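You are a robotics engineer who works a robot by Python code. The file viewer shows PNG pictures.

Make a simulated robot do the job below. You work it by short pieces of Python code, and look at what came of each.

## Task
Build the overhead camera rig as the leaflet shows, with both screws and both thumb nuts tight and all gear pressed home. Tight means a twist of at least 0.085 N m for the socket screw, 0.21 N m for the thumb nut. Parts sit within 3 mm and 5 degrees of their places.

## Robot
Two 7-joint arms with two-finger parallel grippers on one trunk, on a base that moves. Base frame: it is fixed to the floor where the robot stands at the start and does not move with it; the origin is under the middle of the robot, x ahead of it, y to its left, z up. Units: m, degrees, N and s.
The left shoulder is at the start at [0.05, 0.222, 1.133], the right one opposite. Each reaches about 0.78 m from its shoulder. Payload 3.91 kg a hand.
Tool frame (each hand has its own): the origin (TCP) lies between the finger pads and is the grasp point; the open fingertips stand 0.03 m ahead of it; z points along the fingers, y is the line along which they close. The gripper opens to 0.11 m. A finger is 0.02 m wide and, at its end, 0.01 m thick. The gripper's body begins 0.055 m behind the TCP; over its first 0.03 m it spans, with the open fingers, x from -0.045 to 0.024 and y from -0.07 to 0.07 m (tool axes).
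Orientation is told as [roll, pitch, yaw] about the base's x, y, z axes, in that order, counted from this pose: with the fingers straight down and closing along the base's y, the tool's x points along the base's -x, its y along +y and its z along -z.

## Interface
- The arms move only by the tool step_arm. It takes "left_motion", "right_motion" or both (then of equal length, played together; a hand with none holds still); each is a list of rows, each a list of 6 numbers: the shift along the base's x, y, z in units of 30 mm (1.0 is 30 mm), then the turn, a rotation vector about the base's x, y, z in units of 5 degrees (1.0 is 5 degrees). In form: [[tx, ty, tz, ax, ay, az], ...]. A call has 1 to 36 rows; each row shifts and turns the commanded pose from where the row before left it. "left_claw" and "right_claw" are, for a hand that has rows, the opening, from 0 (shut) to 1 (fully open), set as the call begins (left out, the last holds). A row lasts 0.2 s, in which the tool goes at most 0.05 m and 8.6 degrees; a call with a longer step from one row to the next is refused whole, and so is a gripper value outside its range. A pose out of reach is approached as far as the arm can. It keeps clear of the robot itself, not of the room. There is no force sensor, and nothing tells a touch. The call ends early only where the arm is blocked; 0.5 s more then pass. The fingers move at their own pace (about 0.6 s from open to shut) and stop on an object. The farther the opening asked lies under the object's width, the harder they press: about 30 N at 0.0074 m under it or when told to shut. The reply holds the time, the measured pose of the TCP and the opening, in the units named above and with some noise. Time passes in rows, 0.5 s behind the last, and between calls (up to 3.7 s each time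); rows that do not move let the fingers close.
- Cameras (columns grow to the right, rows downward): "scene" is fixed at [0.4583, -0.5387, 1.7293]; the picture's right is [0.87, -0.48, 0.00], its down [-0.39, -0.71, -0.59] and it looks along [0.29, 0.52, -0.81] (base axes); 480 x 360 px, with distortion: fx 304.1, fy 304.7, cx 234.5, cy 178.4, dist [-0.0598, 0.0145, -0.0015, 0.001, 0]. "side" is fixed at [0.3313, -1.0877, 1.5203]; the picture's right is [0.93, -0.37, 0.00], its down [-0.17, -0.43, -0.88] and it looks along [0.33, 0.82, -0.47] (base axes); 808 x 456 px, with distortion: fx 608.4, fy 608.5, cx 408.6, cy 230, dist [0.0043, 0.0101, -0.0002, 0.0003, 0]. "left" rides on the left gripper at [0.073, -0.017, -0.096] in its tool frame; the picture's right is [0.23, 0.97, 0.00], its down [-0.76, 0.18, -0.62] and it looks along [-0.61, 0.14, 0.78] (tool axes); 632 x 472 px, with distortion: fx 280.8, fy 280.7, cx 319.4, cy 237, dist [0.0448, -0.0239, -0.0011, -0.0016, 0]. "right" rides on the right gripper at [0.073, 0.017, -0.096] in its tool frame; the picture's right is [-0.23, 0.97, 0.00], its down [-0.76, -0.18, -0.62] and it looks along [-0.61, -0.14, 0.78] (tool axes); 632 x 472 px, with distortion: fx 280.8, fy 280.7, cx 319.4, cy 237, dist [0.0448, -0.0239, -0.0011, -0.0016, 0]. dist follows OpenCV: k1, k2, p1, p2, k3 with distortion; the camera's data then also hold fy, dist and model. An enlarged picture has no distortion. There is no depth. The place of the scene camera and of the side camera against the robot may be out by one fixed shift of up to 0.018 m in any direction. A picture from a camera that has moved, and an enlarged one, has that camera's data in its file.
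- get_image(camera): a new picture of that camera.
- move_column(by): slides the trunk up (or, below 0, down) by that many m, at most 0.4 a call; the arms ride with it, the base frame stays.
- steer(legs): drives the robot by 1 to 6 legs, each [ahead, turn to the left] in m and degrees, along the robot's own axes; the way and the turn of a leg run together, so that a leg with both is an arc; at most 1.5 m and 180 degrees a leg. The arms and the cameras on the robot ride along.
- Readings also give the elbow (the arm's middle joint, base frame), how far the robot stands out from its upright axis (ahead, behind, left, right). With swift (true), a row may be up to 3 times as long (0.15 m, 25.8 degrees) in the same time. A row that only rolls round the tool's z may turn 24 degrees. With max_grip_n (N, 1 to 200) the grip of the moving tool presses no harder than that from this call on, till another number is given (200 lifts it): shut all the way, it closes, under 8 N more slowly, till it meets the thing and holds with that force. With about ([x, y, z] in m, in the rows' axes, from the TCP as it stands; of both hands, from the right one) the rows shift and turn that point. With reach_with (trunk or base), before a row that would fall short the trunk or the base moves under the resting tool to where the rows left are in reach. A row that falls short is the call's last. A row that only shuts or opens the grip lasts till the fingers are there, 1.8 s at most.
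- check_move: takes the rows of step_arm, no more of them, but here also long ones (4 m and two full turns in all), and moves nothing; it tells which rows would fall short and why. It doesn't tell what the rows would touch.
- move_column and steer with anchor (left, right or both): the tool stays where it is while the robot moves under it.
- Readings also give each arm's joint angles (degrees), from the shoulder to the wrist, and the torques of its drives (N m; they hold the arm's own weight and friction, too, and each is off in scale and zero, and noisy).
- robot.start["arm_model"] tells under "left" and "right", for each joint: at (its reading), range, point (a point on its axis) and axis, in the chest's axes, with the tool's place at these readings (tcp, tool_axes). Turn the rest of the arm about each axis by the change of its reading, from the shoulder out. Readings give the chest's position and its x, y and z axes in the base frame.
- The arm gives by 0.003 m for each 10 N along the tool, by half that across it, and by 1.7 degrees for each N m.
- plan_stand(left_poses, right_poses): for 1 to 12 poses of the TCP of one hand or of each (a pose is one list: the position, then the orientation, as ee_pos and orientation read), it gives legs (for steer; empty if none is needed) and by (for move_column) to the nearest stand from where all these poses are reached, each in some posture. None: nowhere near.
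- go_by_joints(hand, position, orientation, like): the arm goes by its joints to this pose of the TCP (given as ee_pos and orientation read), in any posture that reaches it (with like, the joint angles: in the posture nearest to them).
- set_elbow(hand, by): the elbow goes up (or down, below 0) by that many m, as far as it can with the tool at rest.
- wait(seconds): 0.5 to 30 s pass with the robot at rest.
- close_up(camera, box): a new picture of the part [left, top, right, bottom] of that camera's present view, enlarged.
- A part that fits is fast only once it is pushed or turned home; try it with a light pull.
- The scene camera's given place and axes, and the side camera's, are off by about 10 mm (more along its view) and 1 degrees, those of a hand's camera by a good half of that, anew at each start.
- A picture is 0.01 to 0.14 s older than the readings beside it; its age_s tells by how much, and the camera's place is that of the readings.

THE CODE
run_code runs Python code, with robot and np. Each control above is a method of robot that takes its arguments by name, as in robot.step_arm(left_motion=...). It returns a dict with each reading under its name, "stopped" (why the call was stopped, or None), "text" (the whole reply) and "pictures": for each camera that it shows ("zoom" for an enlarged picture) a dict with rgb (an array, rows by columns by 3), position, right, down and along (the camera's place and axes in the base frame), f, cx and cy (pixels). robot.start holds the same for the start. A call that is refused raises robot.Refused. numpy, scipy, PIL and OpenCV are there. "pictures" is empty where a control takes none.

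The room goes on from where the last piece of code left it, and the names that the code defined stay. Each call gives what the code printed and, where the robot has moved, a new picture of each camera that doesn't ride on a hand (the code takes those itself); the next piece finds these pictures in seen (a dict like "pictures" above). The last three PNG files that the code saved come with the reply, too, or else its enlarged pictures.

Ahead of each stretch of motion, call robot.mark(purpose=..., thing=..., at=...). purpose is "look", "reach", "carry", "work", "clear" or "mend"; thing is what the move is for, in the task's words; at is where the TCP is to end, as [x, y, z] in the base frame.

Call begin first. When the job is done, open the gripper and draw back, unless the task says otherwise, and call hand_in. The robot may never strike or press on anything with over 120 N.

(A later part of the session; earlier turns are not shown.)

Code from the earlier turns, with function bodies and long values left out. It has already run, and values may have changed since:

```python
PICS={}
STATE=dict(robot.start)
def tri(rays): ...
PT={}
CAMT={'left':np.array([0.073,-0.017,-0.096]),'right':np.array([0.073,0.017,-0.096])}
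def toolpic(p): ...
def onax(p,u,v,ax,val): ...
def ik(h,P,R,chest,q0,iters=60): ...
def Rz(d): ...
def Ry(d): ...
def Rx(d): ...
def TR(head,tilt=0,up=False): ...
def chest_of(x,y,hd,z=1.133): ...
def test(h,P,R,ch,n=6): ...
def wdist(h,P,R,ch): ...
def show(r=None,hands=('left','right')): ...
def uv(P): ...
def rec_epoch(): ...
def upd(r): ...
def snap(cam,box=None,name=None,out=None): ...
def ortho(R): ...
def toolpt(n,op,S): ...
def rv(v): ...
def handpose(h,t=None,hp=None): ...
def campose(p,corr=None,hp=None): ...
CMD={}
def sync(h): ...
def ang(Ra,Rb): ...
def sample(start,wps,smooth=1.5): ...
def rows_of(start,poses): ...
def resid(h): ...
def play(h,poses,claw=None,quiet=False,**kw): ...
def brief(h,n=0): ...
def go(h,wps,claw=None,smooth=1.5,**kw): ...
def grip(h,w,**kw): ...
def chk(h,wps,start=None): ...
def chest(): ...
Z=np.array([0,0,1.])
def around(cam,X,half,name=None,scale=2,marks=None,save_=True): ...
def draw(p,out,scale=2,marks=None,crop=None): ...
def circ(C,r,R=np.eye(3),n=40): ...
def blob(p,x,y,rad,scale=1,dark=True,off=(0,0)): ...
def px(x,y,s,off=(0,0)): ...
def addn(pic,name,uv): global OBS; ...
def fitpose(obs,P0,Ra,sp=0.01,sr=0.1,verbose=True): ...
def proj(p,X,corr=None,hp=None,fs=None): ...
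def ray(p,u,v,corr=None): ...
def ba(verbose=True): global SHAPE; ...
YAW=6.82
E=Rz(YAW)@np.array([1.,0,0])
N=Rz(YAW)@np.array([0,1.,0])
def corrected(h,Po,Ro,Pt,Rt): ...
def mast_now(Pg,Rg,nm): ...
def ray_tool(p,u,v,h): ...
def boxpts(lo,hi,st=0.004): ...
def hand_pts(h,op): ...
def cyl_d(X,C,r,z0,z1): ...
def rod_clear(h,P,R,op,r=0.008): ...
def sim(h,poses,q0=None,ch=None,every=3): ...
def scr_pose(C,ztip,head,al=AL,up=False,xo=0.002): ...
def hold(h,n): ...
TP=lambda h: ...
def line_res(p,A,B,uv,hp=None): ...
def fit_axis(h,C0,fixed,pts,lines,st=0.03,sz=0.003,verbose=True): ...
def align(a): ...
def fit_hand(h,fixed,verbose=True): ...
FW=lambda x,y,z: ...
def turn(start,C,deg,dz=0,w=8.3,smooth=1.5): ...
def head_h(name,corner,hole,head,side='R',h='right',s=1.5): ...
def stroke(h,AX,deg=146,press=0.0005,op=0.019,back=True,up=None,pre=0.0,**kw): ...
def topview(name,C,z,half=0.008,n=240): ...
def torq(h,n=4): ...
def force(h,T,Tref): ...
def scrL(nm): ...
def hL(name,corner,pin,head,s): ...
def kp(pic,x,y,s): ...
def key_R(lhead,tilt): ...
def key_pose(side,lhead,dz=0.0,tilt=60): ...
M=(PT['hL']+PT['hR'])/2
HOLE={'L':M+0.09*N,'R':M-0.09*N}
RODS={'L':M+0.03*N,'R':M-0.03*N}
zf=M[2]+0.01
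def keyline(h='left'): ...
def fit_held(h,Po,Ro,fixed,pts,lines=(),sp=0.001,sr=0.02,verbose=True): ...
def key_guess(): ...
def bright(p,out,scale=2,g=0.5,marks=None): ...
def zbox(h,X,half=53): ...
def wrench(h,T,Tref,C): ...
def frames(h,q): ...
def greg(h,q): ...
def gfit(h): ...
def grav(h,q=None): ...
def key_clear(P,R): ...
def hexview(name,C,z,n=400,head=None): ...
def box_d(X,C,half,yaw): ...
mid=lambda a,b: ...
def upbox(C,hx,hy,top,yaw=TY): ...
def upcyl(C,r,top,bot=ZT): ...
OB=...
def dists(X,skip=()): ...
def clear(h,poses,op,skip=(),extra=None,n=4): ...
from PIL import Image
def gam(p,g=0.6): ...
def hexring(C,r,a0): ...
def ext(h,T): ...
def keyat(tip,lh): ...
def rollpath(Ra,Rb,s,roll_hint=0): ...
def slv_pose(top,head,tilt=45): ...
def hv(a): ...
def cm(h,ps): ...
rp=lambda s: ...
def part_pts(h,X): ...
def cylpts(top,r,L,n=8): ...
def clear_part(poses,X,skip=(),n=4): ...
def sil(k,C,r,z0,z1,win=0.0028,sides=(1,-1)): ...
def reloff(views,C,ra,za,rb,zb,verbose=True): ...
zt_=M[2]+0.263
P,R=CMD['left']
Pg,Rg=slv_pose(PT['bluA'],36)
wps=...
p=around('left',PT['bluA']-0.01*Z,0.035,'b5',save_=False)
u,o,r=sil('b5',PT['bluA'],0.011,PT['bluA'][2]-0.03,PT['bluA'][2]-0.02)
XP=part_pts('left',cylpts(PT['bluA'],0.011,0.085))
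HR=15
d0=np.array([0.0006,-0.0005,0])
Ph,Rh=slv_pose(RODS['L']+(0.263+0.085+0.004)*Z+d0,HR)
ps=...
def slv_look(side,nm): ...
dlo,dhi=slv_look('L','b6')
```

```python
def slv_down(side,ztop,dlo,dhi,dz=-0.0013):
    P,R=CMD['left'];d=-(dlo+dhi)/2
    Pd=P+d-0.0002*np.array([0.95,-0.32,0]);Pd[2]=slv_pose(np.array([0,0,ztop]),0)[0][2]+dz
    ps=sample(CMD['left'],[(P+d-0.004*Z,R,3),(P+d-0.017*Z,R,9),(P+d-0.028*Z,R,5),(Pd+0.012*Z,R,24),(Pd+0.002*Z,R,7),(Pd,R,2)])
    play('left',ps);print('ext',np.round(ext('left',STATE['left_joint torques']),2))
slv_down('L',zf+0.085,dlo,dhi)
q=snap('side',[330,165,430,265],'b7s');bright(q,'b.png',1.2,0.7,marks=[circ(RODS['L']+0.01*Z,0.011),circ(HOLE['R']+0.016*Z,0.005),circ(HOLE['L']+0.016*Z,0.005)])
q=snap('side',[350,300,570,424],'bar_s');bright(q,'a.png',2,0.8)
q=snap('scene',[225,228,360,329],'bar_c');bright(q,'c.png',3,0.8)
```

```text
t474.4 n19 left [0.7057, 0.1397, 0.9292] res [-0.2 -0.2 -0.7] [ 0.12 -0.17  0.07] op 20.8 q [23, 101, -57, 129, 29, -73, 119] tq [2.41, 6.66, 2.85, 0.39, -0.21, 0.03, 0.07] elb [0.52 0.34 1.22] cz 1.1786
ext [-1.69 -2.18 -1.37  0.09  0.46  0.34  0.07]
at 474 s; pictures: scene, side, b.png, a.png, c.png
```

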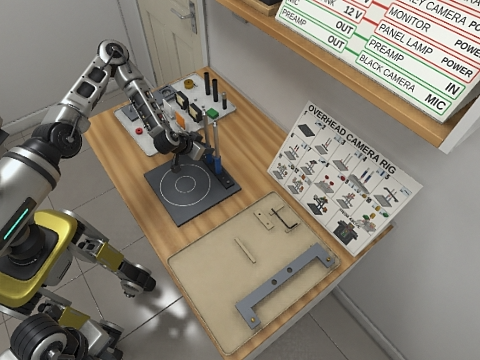

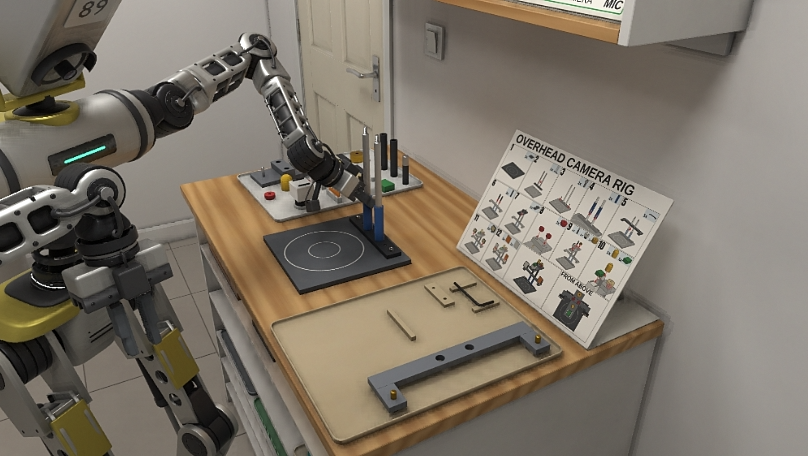

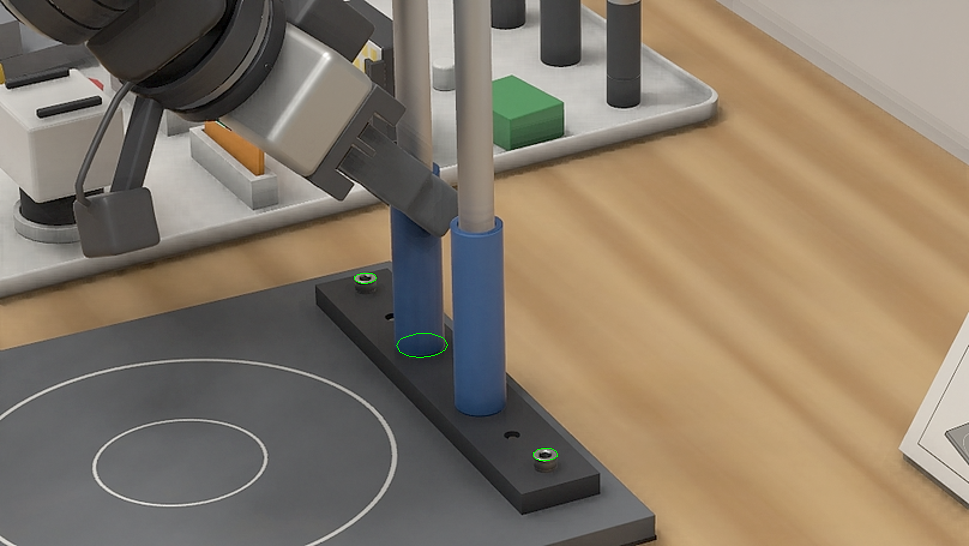

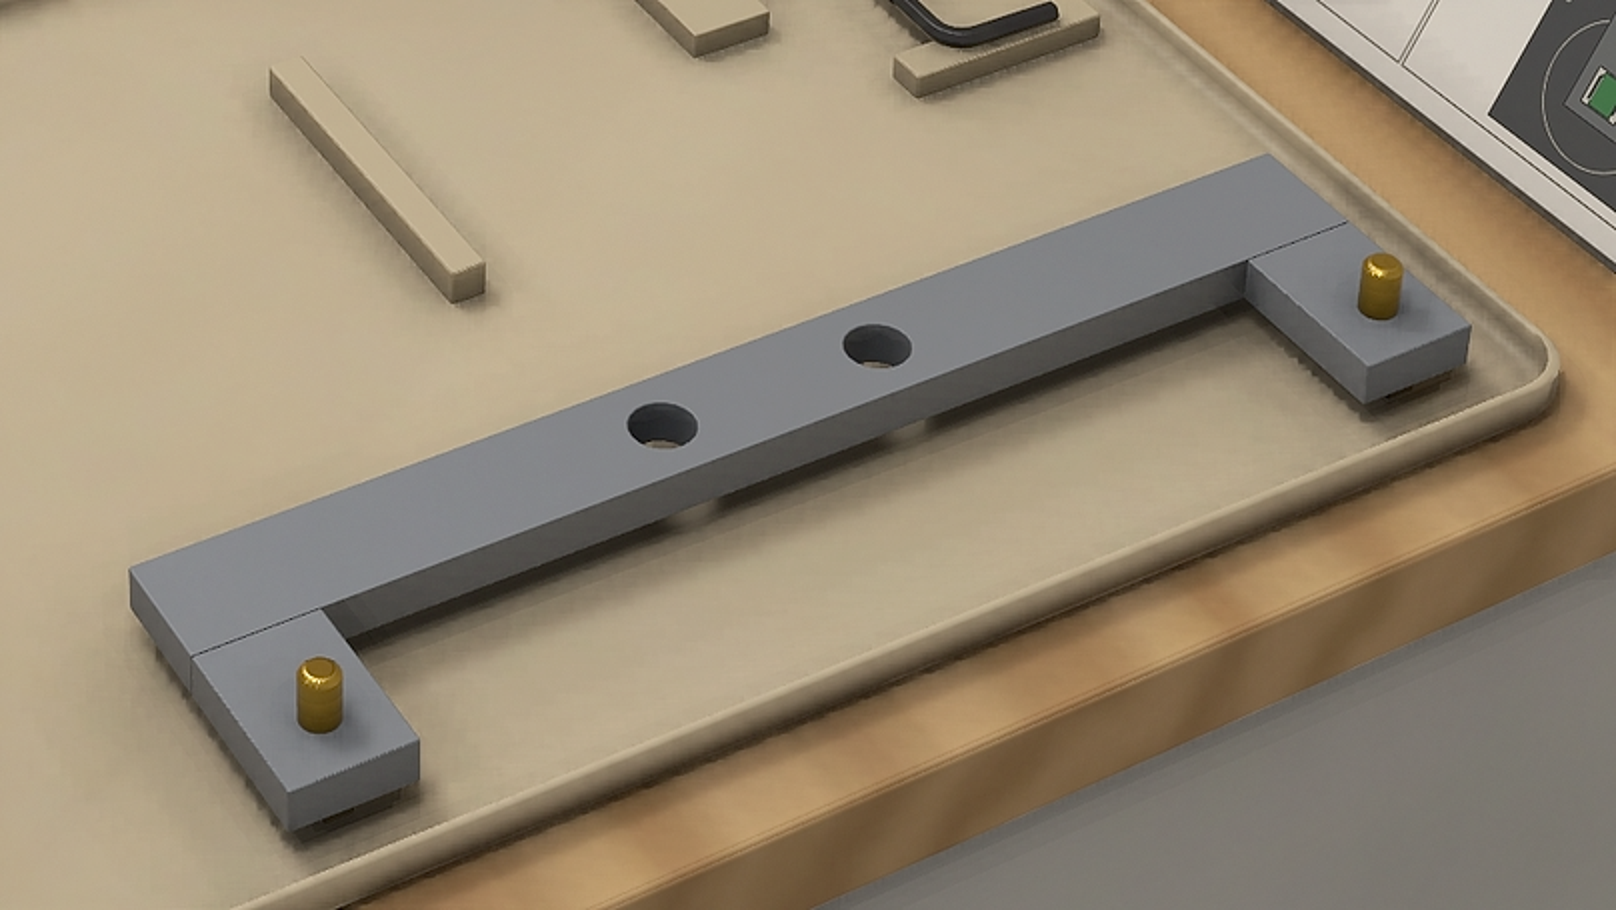

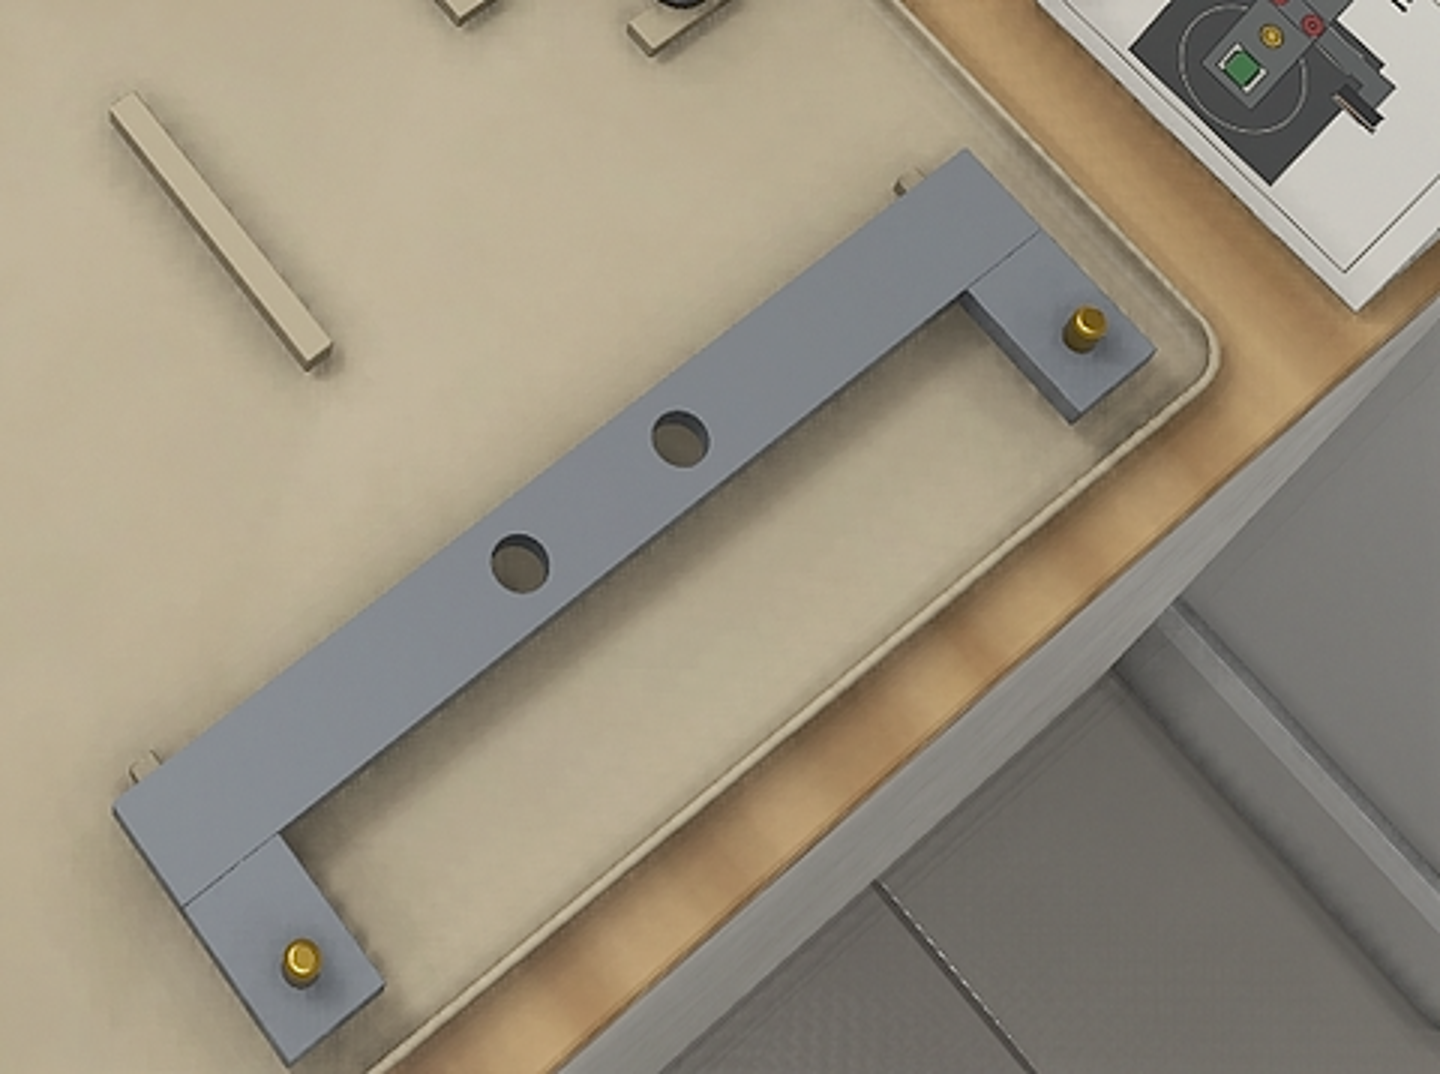

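```python
S_=dict(bN=(130,569),sN=(191,657),eNo=(287,792),eNi=(420,739),iN=(323,609),bF=(1269,154),sF=(1348,222),eFo=(1471,325),eFi=(1367,365),iF=(1248,260),h1=(662,425),h2=(877,346),p1=(320,667),p2=(1382,261))
C_=dict(bN=(114,805),sN=(185,906),eNo=(291,1062),eNi=(385,986),iN=(279,831),bF=(966,149),sF=(1041,232),eFo=(1155,350),eFi=(1082,411),iF=(969,289),h1=(520,563),h2=(680,438),p1=(302,957),p2=(1092,321))
def uvof(xy,scale): return (xy[0]/scale-0.5,xy[1]/scale-0.5)
def tri2(*obs):
    rs=[ray(PICS[k],*uvof(xy,s)) for k,xy,s in obs];X=tri(rs);return X,max(np.linalg.norm(np.cross(X-o,d)) for o,d in rs)
BP={}
for k in S_:
    BP[k],e=tri2(('bar_s',S_[k],2),('bar_c',C_[k],3))
ax=(BP['bF']-BP['bN'])+(BP['eFo']-BP['eNo'])+(BP['sF']-BP['sN']);BY=np.degrees(np.arctan2(ax[1],ax[0]));BC=(BP['h1']+BP['h2'])/2;print(BY,BC,np.degrees(ax[2]/np.linalg.norm(ax)))
for k in BP: print(k,np.round(Rz(-BY)@(BP[k]-BC)*1000,1))
print(STATE['stands out'],STATE['robot x, y, heading'],STATE['trunk travel left (down, up)'])
```

```text
7.410241181153346 [ 0.7156 -0.347   0.8437] -0.1028235483714864
bN [-159.8   14.9    0.8]
sN [-159.7  -16.4    0.5]
eNo [-160.   -62.3    0.8]
eNi [-128.9  -62.8    1.5]
iN [-127.8  -16.3   -0. ]
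bF [159.5  15.2  -0.2]
sF [158.4 -17.    0.5]
eFo [159.3 -62.1  -0.1]
eFi [128.2 -62.1   0.2]
iF [128.2 -16.8   0.2]
h1 [-30.1  -0.1   0.2]
h2 [30.1  0.1 -0.2]
p1 [-144.1  -46.2   14.9]
p2 [143.4 -46.7  14.8]
[0.403, 0.293, 0.581, 0.499] [0.1189, 0.0167, -46.9] [-0.422, 0.061]
at 474 s; pictures: none, as the robot has not moved
```

```python
OB['slvL']=upcyl(RODS['L'],0.011,zf+0.085)
BC[2]=0.844;RB=Rz(BY)
def bar_boxes(C,yaw):
    R=Rz(yaw);b=lambda c,h:('b',C+R@np.array(c),np.array(h),yaw)
    return dict(bar=b((0,0,-.006),(.16,.016,.006)),earN=b((-.144,-.039,-.006),(.016,.023,.006)),earF=b((.144,-.039,-.006),(.016,.023,.006)),pinN=b((-.144,-.046,.0075),(.005,.005,.0075)),pinF=b((.144,-.046,.0075),(.005,.005,.0075)))
OB.update(bar_boxes(BC,BY))
def bar_pose(C,yaw,t,s,low=0.0175):
    R=TR(yaw,t);g=0.03-(low-0.006-0.0105*np.sin(np.radians(t)))/np.cos(np.radians(t))
    return C-0.006*Z-s*hv(yaw)-g*R[:,2],R
BT=M+np.array([0,0,0.010+0.085+0.012]);BYT=YAW-90
for t,s in((43,.022),(45,.02),(47,.017),(49,.014)):
    Pg,Rg=bar_pose(BC,BY,t,s);print(t,s,'wdist',round(wdist('left',Pg,Rg,chest()),3))
    clear('left',[(Pg,Rg)],0.062,n=3);clear('left',[bar_pose(BT,BYT,t,s)],0.032,n=3)
H=hand_pts('left',0.05);print(CAMT['left'])
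```

```text
43 0.022 wdist 0.586
clear: table 3.0@0, pinN 11.8@0, bar 14.8@0
clear: slvL 5.0@0, rodL 6.2@0, slvR 33.5@0
45 0.02 wdist 0.587
clear: table 3.0@0, bar 9.8@0, pinN 10.1@0
clear: slvL 5.0@0, rodL 7.5@0, slvR 32.1@0
47 0.017 wdist 0.588
clear: table 3.0@0, bar 4.5@0, earN 6.5@0
clear: slvL 5.5@0, rodL 7.8@0, slvR 29.8@0
49 0.014 wdist 0.589
clear: bar -0.4@0, earN 1.7@0, table 3.0@0
clear: slvL 6.0@0, rodL 8.1@0, slvR 27.7@0
[ 0.073 -0.017 -0.096]
at 474 s; pictures: none, as the robot has not moved
```

```python
def chest_at(dh=0,dz=0):
    c,Rc=chest();b=np.array([*STATE['robot x, y, heading'][:2],0]);return b+Rz(dh)@(c-b)+dz*Z,Rz(dh)@Rc
BTt,BS=44,0.022
Pg,Rg=bar_pose(BC,BY,BTt,BS);P,R=CMD['left']
A=[(P-0.045*R[:,2],R,20),(np.array([0.655,0.09,0.975]),TR(12,40),35),(np.array([0.655,-0.02,0.97]),TR(BY,42),42),(np.array([0.65,-0.27,0.925]),Rg,45),(Pg-0.05*Rg[:,2],Rg,35)]
Ph,Rh=bar_pose(M+(0.263+0.012+0.005)*Z,BYT,BTt,BS);Pd,_=bar_pose(BT,BYT,BTt,BS)
B=[(Pg,Rg,20),(Pg+0.02*Z,Rg,10),(Pg+np.array([-0.01,0.03,0.12]),TR(BY-8,BTt),35),(np.array([0.68,-0.17,1.14]),TR(BY-40,BTt),35,6),(np.array([0.70,0.04,1.155]),TR(BYT+10,BTt),35,6),(Ph+0.02*Z,Rh,30,5),(Ph,Rh,8),(Pd,Rh,25)]
for dh,dz in((0,-0.045),(-8,0)):
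    print('---',dh,dz);ch=chest_at(dh,dz);ps=sample(CMD['left'],A);q=sim('left',ps,ch=ch,every=6);ps2=sample(ps[-1],B);sim('left',ps2,q,ch=ch,every=6)
```

```text
--- 0 -0.045
0 [ 27. 108. -52. 133.  38. -73. 114.] err 0.0 elb [0.51 0.35 1.21] wr [0.57 0.1  1.07]
6 [  43.   70.  -43.  133.   38. -112.   98.] err 0.0 elb [0.57 0.26 1.06] wr [ 0.53 -0.02  1.11]
12 [  73.   25.  -79.   85.   32. -107.  104.] err 0.0 elb [0.57 0.01 1.06] wr [ 0.52 -0.27  1.06]
16 [ 75.   1. -81.  45.  29. -92.  99.] err 0.0 elb [ 0.5  -0.09  1.06] wr [ 0.51 -0.37  1.03]
0 [ 74.   1. -81.  44.  29. -91.  99.] err 0.0 elb [ 0.5  -0.09  1.06] wr [ 0.52 -0.37  1.02]
6 [ 77.  10. -80.  57.  31. -94.  94.] err 0.0 elb [ 0.53 -0.05  1.07] wr [ 0.54 -0.34  1.07]
12 [ 87.  45. -68. 103.  49. -99.  71.] err 0.0 elb [0.61 0.1  1.13] wr [ 0.56 -0.16  1.23]
18 [ 85.  86. -53. 115.  88. -78.  20.] err 0.0 elb [0.55 0.31 1.14] wr [0.62 0.07 1.29]
24 [ 85. 108. -59.  93. 125. -85. -42.] err 0.0 elb [0.47 0.39 1.15] wr [0.7  0.26 1.28]
30 [ 86. 115. -77.  96. 129. -73. -57.] err 0.0 elb [0.44 0.4  1.15] wr [0.7  0.28 1.19]
35 [ 86. 114. -97.  96. 132. -58. -70.] err 0.0 elb [0.44 0.4  1.14] wr [0.7  0.28 1.09]
--- -8 0
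0 [ 21. 115. -67. 133.  26. -64. 132.] err 0.0 elb [0.53 0.29 1.28] wr [0.57 0.1  1.07]
3 [  9. 123. -50. 141.  38. -63. 134.] err 6.1 elb [0.53 0.26 1.33] wr [0.55 0.08 1.11]
4 [ -4. 127. -35. 141.  44. -62. 138.] err 7.2 elb [0.54 0.22 1.35] wr [0.54 0.05 1.12]
6 [-26. 117.  -3. 137.  48. -77. 135.] err 0.0 elb [0.59 0.2  1.29] wr [ 0.53 -0.02  1.11]
11 [-63. 144.  36. 107.  65. -72. 136.] err 27.3 elb [0.59 0.02 1.28] wr [ 0.53 -0.2   1.09]
12 [-63. 144.  37. 105.  65. -67. 134.] err 55.1 elb [0.59 0.01 1.28] wr [ 0.54 -0.21  1.1 ]
13 [-63. 144.  38. 103.  65. -62. 132.] err 81.4 elb [0.59 0.01 1.28] wr [ 0.55 -0.21  1.11]
14 [-63. 144.  38. 102.  65. -58. 131.] err 106.2 elb [0.59 0.01 1.28] wr [ 0.55 -0.22  1.11]
15 [-63. 144.  38. 101.  65. -54. 130.] err 128.2 elb [0.59 0.01 1.28] wr [ 0.56 -0.22  1.11]
16 [-63. 144.  38. 100.  65. -53. 130.] err 136.8 elb [0.59 0.01 1.28] wr [ 0.56 -0.22  1.11]
0 [-63. 144.  37. 100.  65. -52. 130.] err 138.3 elb [0.59 0.02 1.28] wr [ 0.56 -0.22  1.11]
1 [-63. 144.  35.  99.  64. -50. 130.] err 142.5 elb [0.59 0.02 1.28] wr [ 0.57 -0.21  1.1 ]
2 [-63. 144.  32. 101.  59. -47. 136.] err 147.6 elb [0.59 0.02 1.28] wr [ 0.57 -0.2   1.09]
3 [-63. 144.  32. 101.  57. -47. 138.] err 147.2 elb [0.59 0.02 1.28] wr [ 0.57 -0.2   1.09]
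4 [-63. 144.  33.  99.  62. -49. 132.] err 139.6 elb [0.59 0.02 1.28] wr [ 0.58 -0.21  1.1 ]
5 [-63. 144.  36.  97.  65. -52. 127.] err 122.4 elb [0.59 0.02 1.28] wr [ 0.58 -0.22  1.11]
6 [-63. 144.  39.  97.  65. -57. 124.] err 98.2 elb [0.59 0.01 1.28] wr [ 0.57 -0.23  1.12]
7 [-63. 144.  43.  97.  65. -62. 120.] err 74.6 elb [0.59 0.01 1.28] wr [ 0.56 -0.24  1.14]
8 [-63. 144.  46.  98.  65. -67. 116.] err 47.0 elb [0.59 0.01 1.28] wr [ 0.55 -0.24  1.15]
9 [-63. 144.  48.  98.  64. -72. 112.] err 15.8 elb [0.59 0.01 1.28] wr [ 0.55 -0.25  1.16]
12 [-47. 128.  46. 113.  64. -71.  94.] err 0.0 elb [0.6  0.11 1.3 ] wr [ 0.56 -0.16  1.23]
18 [-17.  73.  54. 123.  80. -87.  17.] err 0.0 elb [0.56 0.28 1.1 ] wr [0.62 0.07 1.29]
24 [ -26.   60.   84.   98.   99. -112.  -36.] err 0.0 elb [0.51 0.31 1.06] wr [0.7  0.26 1.28]
30 [ -31.   49.   80.   97.   96. -105.  -51.] err 0.0 elb [0.47 0.32 1.02] wr [0.7  0.28 1.19]
35 [-31.  40.  69.  95.  89. -96. -63.] err 0.0 elb [0.43 0.31 0.99] wr [0.7  0.28 1.09]
at 474 s; pictures: none, as the robot has not moved
```

```python
P,R=CMD['left']
robot.mark(purpose='clear',thing='second blue sleeve',at=list(P-0.06*R[:,2]))
ps=[CMD['left']]*2+sample(CMD['left'],[(P-0.06*R[:,2],R,22)]);play('left',ps,claw=0.04)
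def column(by,anchor=None):
    z0=STATE['chest position'][2];r=upd(robot.move_column(by=by,**({'anchor':anchor} if anchor else {})));dz=STATE['chest position'][2]-z0
    for h in('left','right'):
        if anchor not in(h,'both'): CMD[h]=(CMD[h][0]+by*Z,CMD[h][1])
    print('stopped',r['stopped'],'dz',round(dz,4));brief('left')
robot.mark(purpose='reach',thing='light bar',at=list(Pg))
column(-0.045)
A=[(np.array([0.66,0.02,0.925]),TR(10,42),38),(np.array([0.655,-0.27,0.91]),Rg,45),(Pg-0.05*Rg[:,2],Rg,35)]
ps=sample(CMD['left'],A);clear('left',ps,0.05,n=5);q=sim('left',ps);cm('left',ps);cm('left',ps+sample(ps[-1],B))
```

```text
t476.4 n7 left [0.6655, 0.1287, 0.9718] res [ 0.6 -0.2 -0.6] [-0.16  0.06  0.16] op 39.8 q [26, 106, -54, 140, 35, -80, 120] tq [3.58, 7.71, 3.75, 0.2, -0.62, -0.36, 0.02] elb [0.51 0.35 1.24] cz 1.1785
stopped None dz -0.0439
t477.6 n0 left [0.6662, 0.128, 0.9271] res [ 1.3 -0.9 -0.3] [-0.27 -0.07 -0.08] op 39.8 q [27, 106, -54, 140, 34, -80, 119] tq [2.92, 7.17, 3.5, 0.1, -0.73, -0.28, 0.05] elb [0.51 0.34 1.2 ] cz 1.1346
clear: slvR 14.7@0, rodR 18.2@0, bar 20.5@13, slvL 22.7@0, rodL 26.2@0
0 [ 27. 103. -52. 140.  35. -83. 118.] err 0.0 elb [0.52 0.34 1.19] wr [0.54 0.08 1.06]
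3 [  33.   72.  -43.  132.   32. -106.  103.] err 0.0 elb [0.56 0.27 1.05] wr [ 0.53 -0.01  1.07]
6 [  58.   48.  -66.  113.   29. -112.  104.] err 0.0 elb [0.59 0.14 1.03] wr [ 0.53 -0.14  1.06]
9 [  66.   25.  -71.   85.   24. -108.  100.] err 0.0 elb [0.57 0.02 1.03] wr [ 0.52 -0.26  1.05]
12 [ 71.   3. -73.  51.  22. -96.  97.] err 0.0 elb [ 0.51 -0.07  1.04] wr [ 0.51 -0.36  1.03]
13 [ 71.   0. -73.  45.  21. -94.  96.] err 0.0 elb [ 0.49 -0.09  1.04] wr [ 0.51 -0.37  1.03]
check (x1): every row is in reach
check (x2): every row is in reach
at 478 s; pictures: scene, side
```

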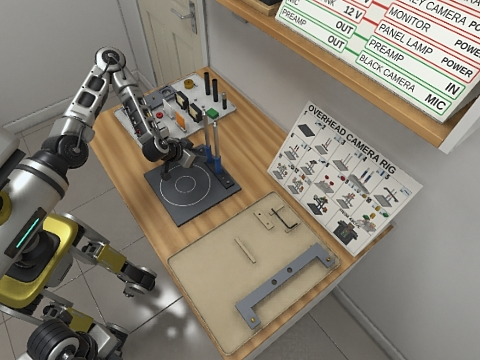

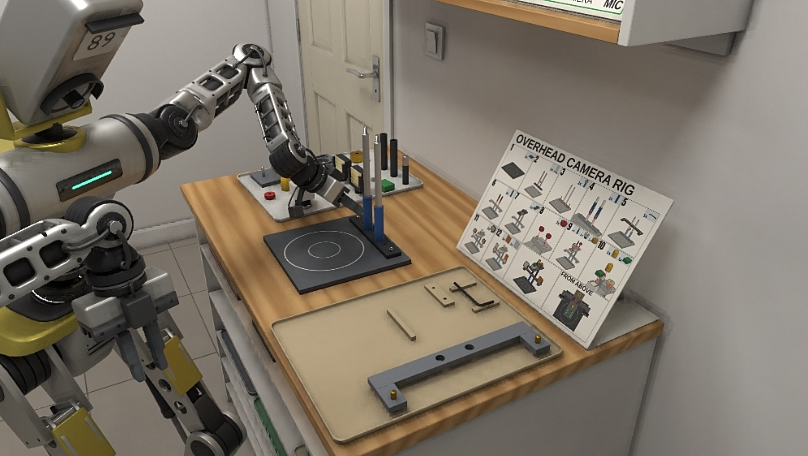

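```python
A=[(np.array([0.657,0.09,0.927]),TR(13,42),30),(np.array([0.657,0.0,0.925]),TR(10,42),38),(np.array([0.655,-0.27,0.91]),Rg,45),(Pg-0.045*Rg[:,2],Rg,35)]
ps=sample(CMD['left'],A);clear('left',ps,0.05,n=3)
play('left',ps+[ps[-1]],claw=0.05)
def bar_marks(C,yaw,R=None):
    R=Rz(yaw) if R is None else R
    o=np.array([(-160,16),(160,16),(160,-62),(128,-62),(128,-16),(-128,-16),(-128,-62),(-160,-62),(-160,16)])/1000
    a=np.linspace(0,2*np.pi,30);c=lambda x,y,z,r:np.c_[x+r*np.cos(a),y+r*np.sin(a),np.full(30,z)]
    ol=np.vstack([np.linspace(o[i],o[i+1],12) for i in range(8)])
    return [X@R.T+C for X in(np.c_[ol,np.zeros(len(ol))],c(-.03,0,0,.00875),c(.03,0,0,.00875),c(.144,-.046,.015,.005))]
p=snap('left',[140,20,480,274],'r1');mk=bar_marks(BC,BY);mk[0]=mk[0][4:56];bright(p,'a.png',2,0.7,marks=mk)
```

```text
clear: slvR 16.7@0, bar 17.4@13, rodR 20.2@0
t480.9 n15 left [0.6451, -0.3564, 0.8878] res [-1.  -0.4  0.1] [-0.14 -0.02  0.25] op 50.3 q [68, -1, -64, 45, 12, -94, 93] tq [15.15, -1.08, 2.66, 2.88, -0.68, 0.04, 0.03] elb [ 0.49 -0.09  1.03] cz 1.1332
at 481 s; pictures: scene, side, a.png
```

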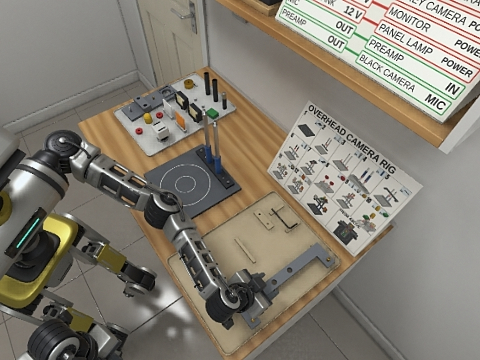

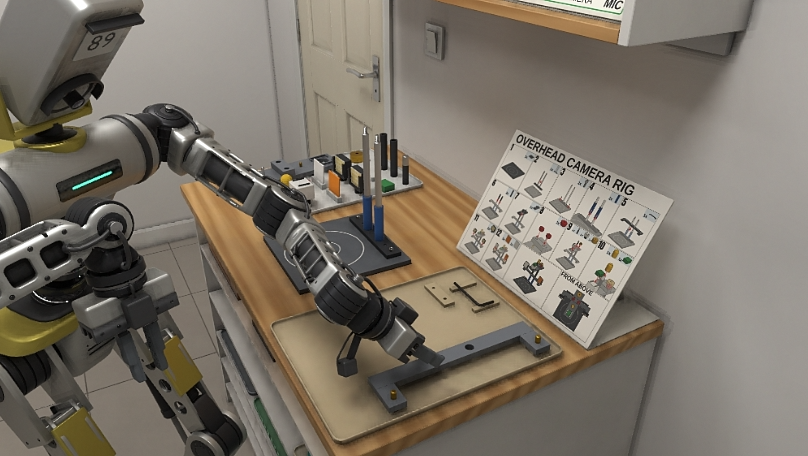

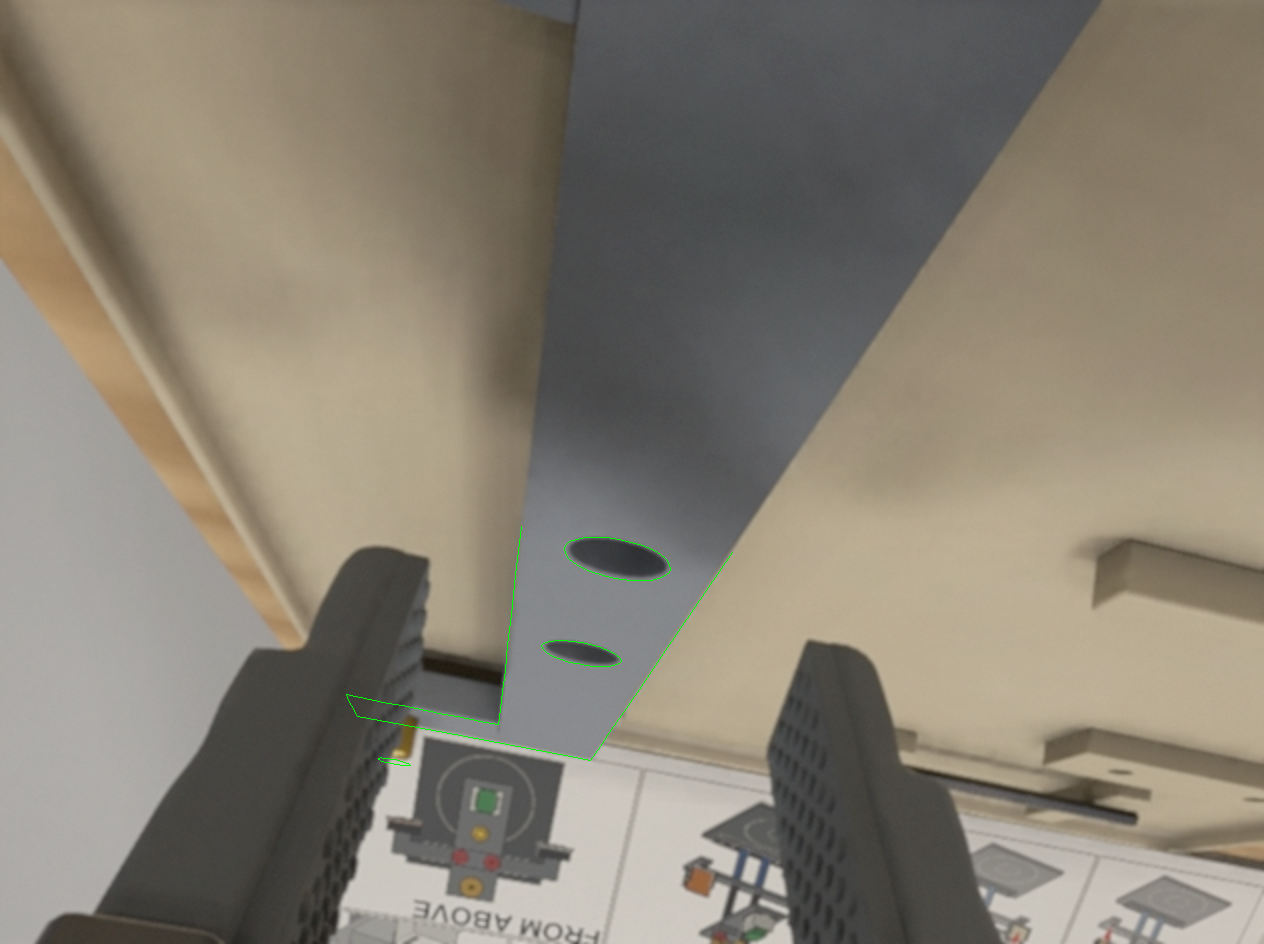

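```python
go('left',[(Pg-0.008*Rg[:,2],Rg,18),(Pg,Rg,7)],max_grip_n=200)
grip('left',0.0)
bb=[230,140,390,260]
p=snap('left',bb,'r2');Tb0=np.array(STATE['left_joint torques'])
BAR_L=(Rg.T@(BC-Pg),Rg.T@RB)
robot.mark(purpose='carry',thing='light bar onto the rods',at=list(Pd))
go('left',[(Pg+0.02*Z,Rg,10)])
p=snap('left',bb,'r3')
Image.fromarray(np.hstack([gam(PICS[k]) for k in('r2','r3')])).save('a.png')
q=snap('side',[320,280,570,421],'r3s');bright(q,'b.png',1.6,0.8,marks=bar_marks(BC+0.02*Z,BY))
print(force('left',ext('left',STATE['left_joint torques']),0))
```

```text
t482.3 n5 left [0.6758, -0.3507, 0.854] res [-1.3  1.3 -1.4] [-0.14 -0.02  0.25] op 50.3 q [67, -3, -64, 34, 12, -84, 92] tq [16.44, -1.75, 1.84, 2.51, -0.74, 0.06, -0.04] elb [ 0.48 -0.09  1.03] cz 1.1332
t482.8 n1 left [0.6758, -0.3509, 0.8541] res [-1.3  1.1 -1.3] [-0.21 -0.03  0.18] op 31.7 q [67, -3, -64, 33, 12, -84, 92] tq [15.97, -1.43, 1.86, 2.67, -0.71, -0.05, 0.0] elb [ 0.48 -0.09  1.03] cz 1.1332
t484.1 n4 left [0.6776, -0.3516, 0.875] res [ 0.5  0.4 -0.4] [-0.17  0.18  0.25] op 31.7 q [68, -1, -63, 37, 12, -88, 91] tq [17.62, -1.57, 2.13, 2.75, -1.08, 0.11, -0.03] elb [ 0.48 -0.09  1.03] cz 1.1332
force of the hand [ 0.3 -0.5  2.6]
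[ 0.2677 -0.452   2.6454]
at 484 s; pictures: scene, side, a.png, b.png
```

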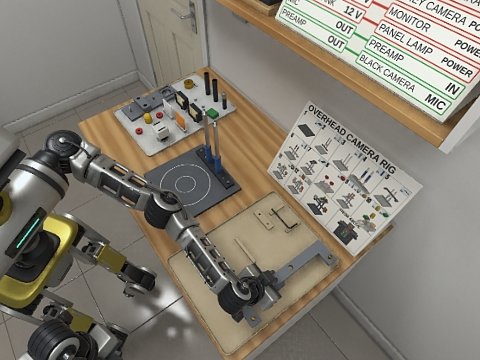

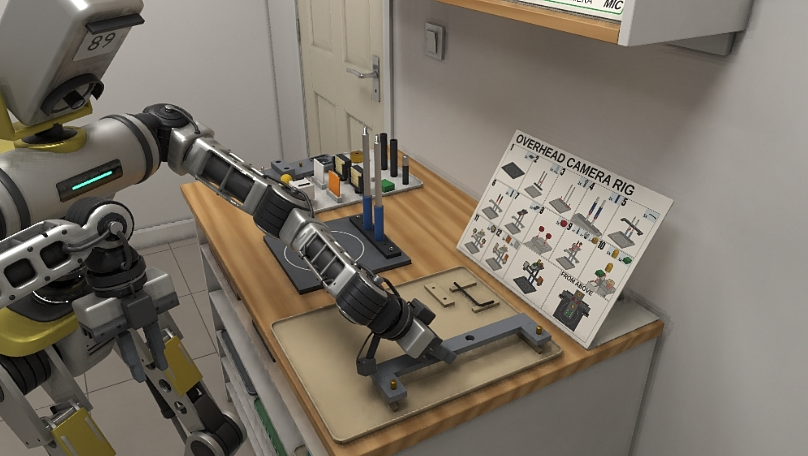

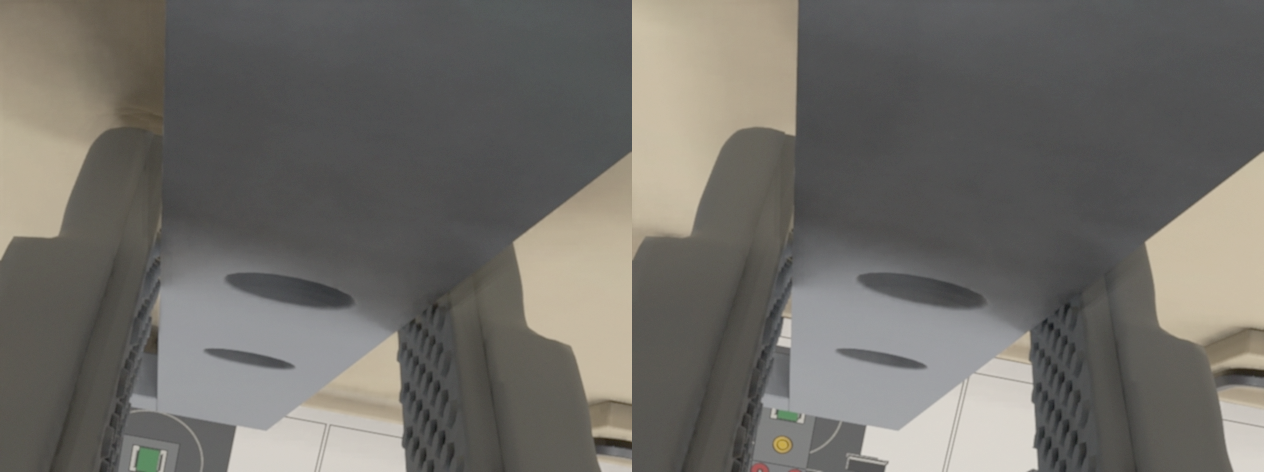

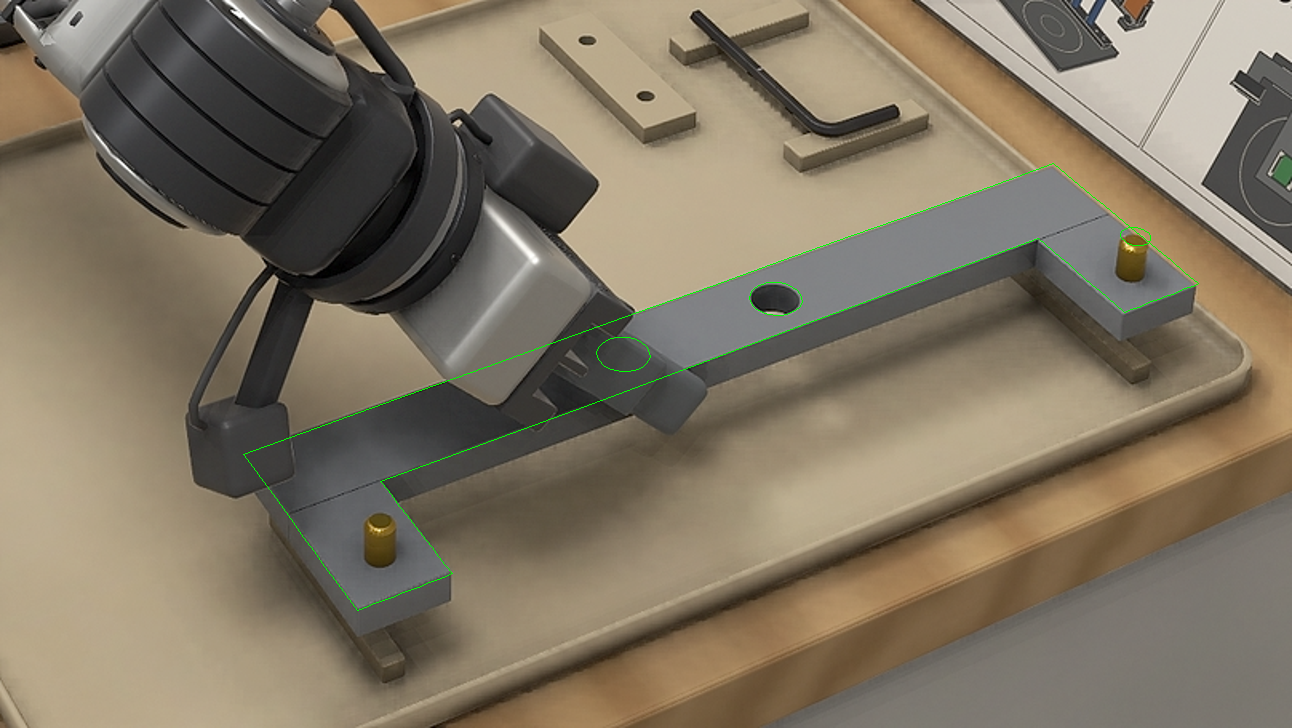

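```python
for k in('bar','earN','earF','pinN','pinF'): OB.pop(k)
mk=bar_marks(BC+0.02*Z,BY);XP=part_pts('left',np.vstack([mk[0],mk[0]-0.012*Z,np.linspace(BC+0.008*Z-0.15*hv(BY),BC+0.008*Z+0.15*hv(BY),60)]))
OB['leaflet']=('b',np.array([0.98,-0.19,0.98]),np.array([0.06,0.24,0.16]),7.4)
B=[(Pg+np.array([-0.012,0.03,0.13]),TR(BY-8,BTt),35),(np.array([0.675,-0.19,1.14]),TR(BY-38,BTt),38,6),(np.array([0.70,0.03,1.16]),TR(BYT+12,BTt),38,6),(Ph+0.022*Z,Rh,30,5),(Ph+0.005*Z,Rh,10),(Ph,Rh,4)]
ps=sample(CMD['left'],B,smooth=2);clear('left',ps,0.032);clear_part(ps,XP,skip=('table',));clear_part(ps[:-5],XP,skip=('table',));cm('left',ps)
play('left',ps+[ps[-1]])
Cb=M+(0.263+0.012+0.005)*Z
q=around('side',Cb,0.13,'r4s',save_=False);bright(q,'b.png',2,0.8,marks=bar_marks(Cb,BYT))
q=around('scene',Cb,0.13,'r4c',save_=False);bright(q,'c.png',3,0.8,marks=bar_marks(Cb,BYT))
p=snap('left',None,'r4');bright(p,'a.png',1.5,0.7)
```

```text
clear: rodL 8.8@24, rodR 28.6@18, table 32.0@0, leaflet 150.8@17
part clear: rodL 5.0@24, rodR 5.0@24, leaflet 62.9@0, slvR 173.0@24
part clear: rodR 30.4@19, rodL 30.5@19, leaflet 62.9@0, slvR 198.4@19
check (x1): every row is in reach
t489.3 n26 left [0.7176, 0.153, 1.1223] res [-0.6  0.3 -0.5] [ 0.12 -0.2   0.19] op 31.7 q [68, 115, -56, 92, 136, -78, -55] tq [2.29, 4.05, 5.98, -1.3, 0.9, 0.61, -0.02] elb [0.44 0.4  1.19] cz 1.1351
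at 489 s; pictures: scene, side, b.png, c.png, a.png
```

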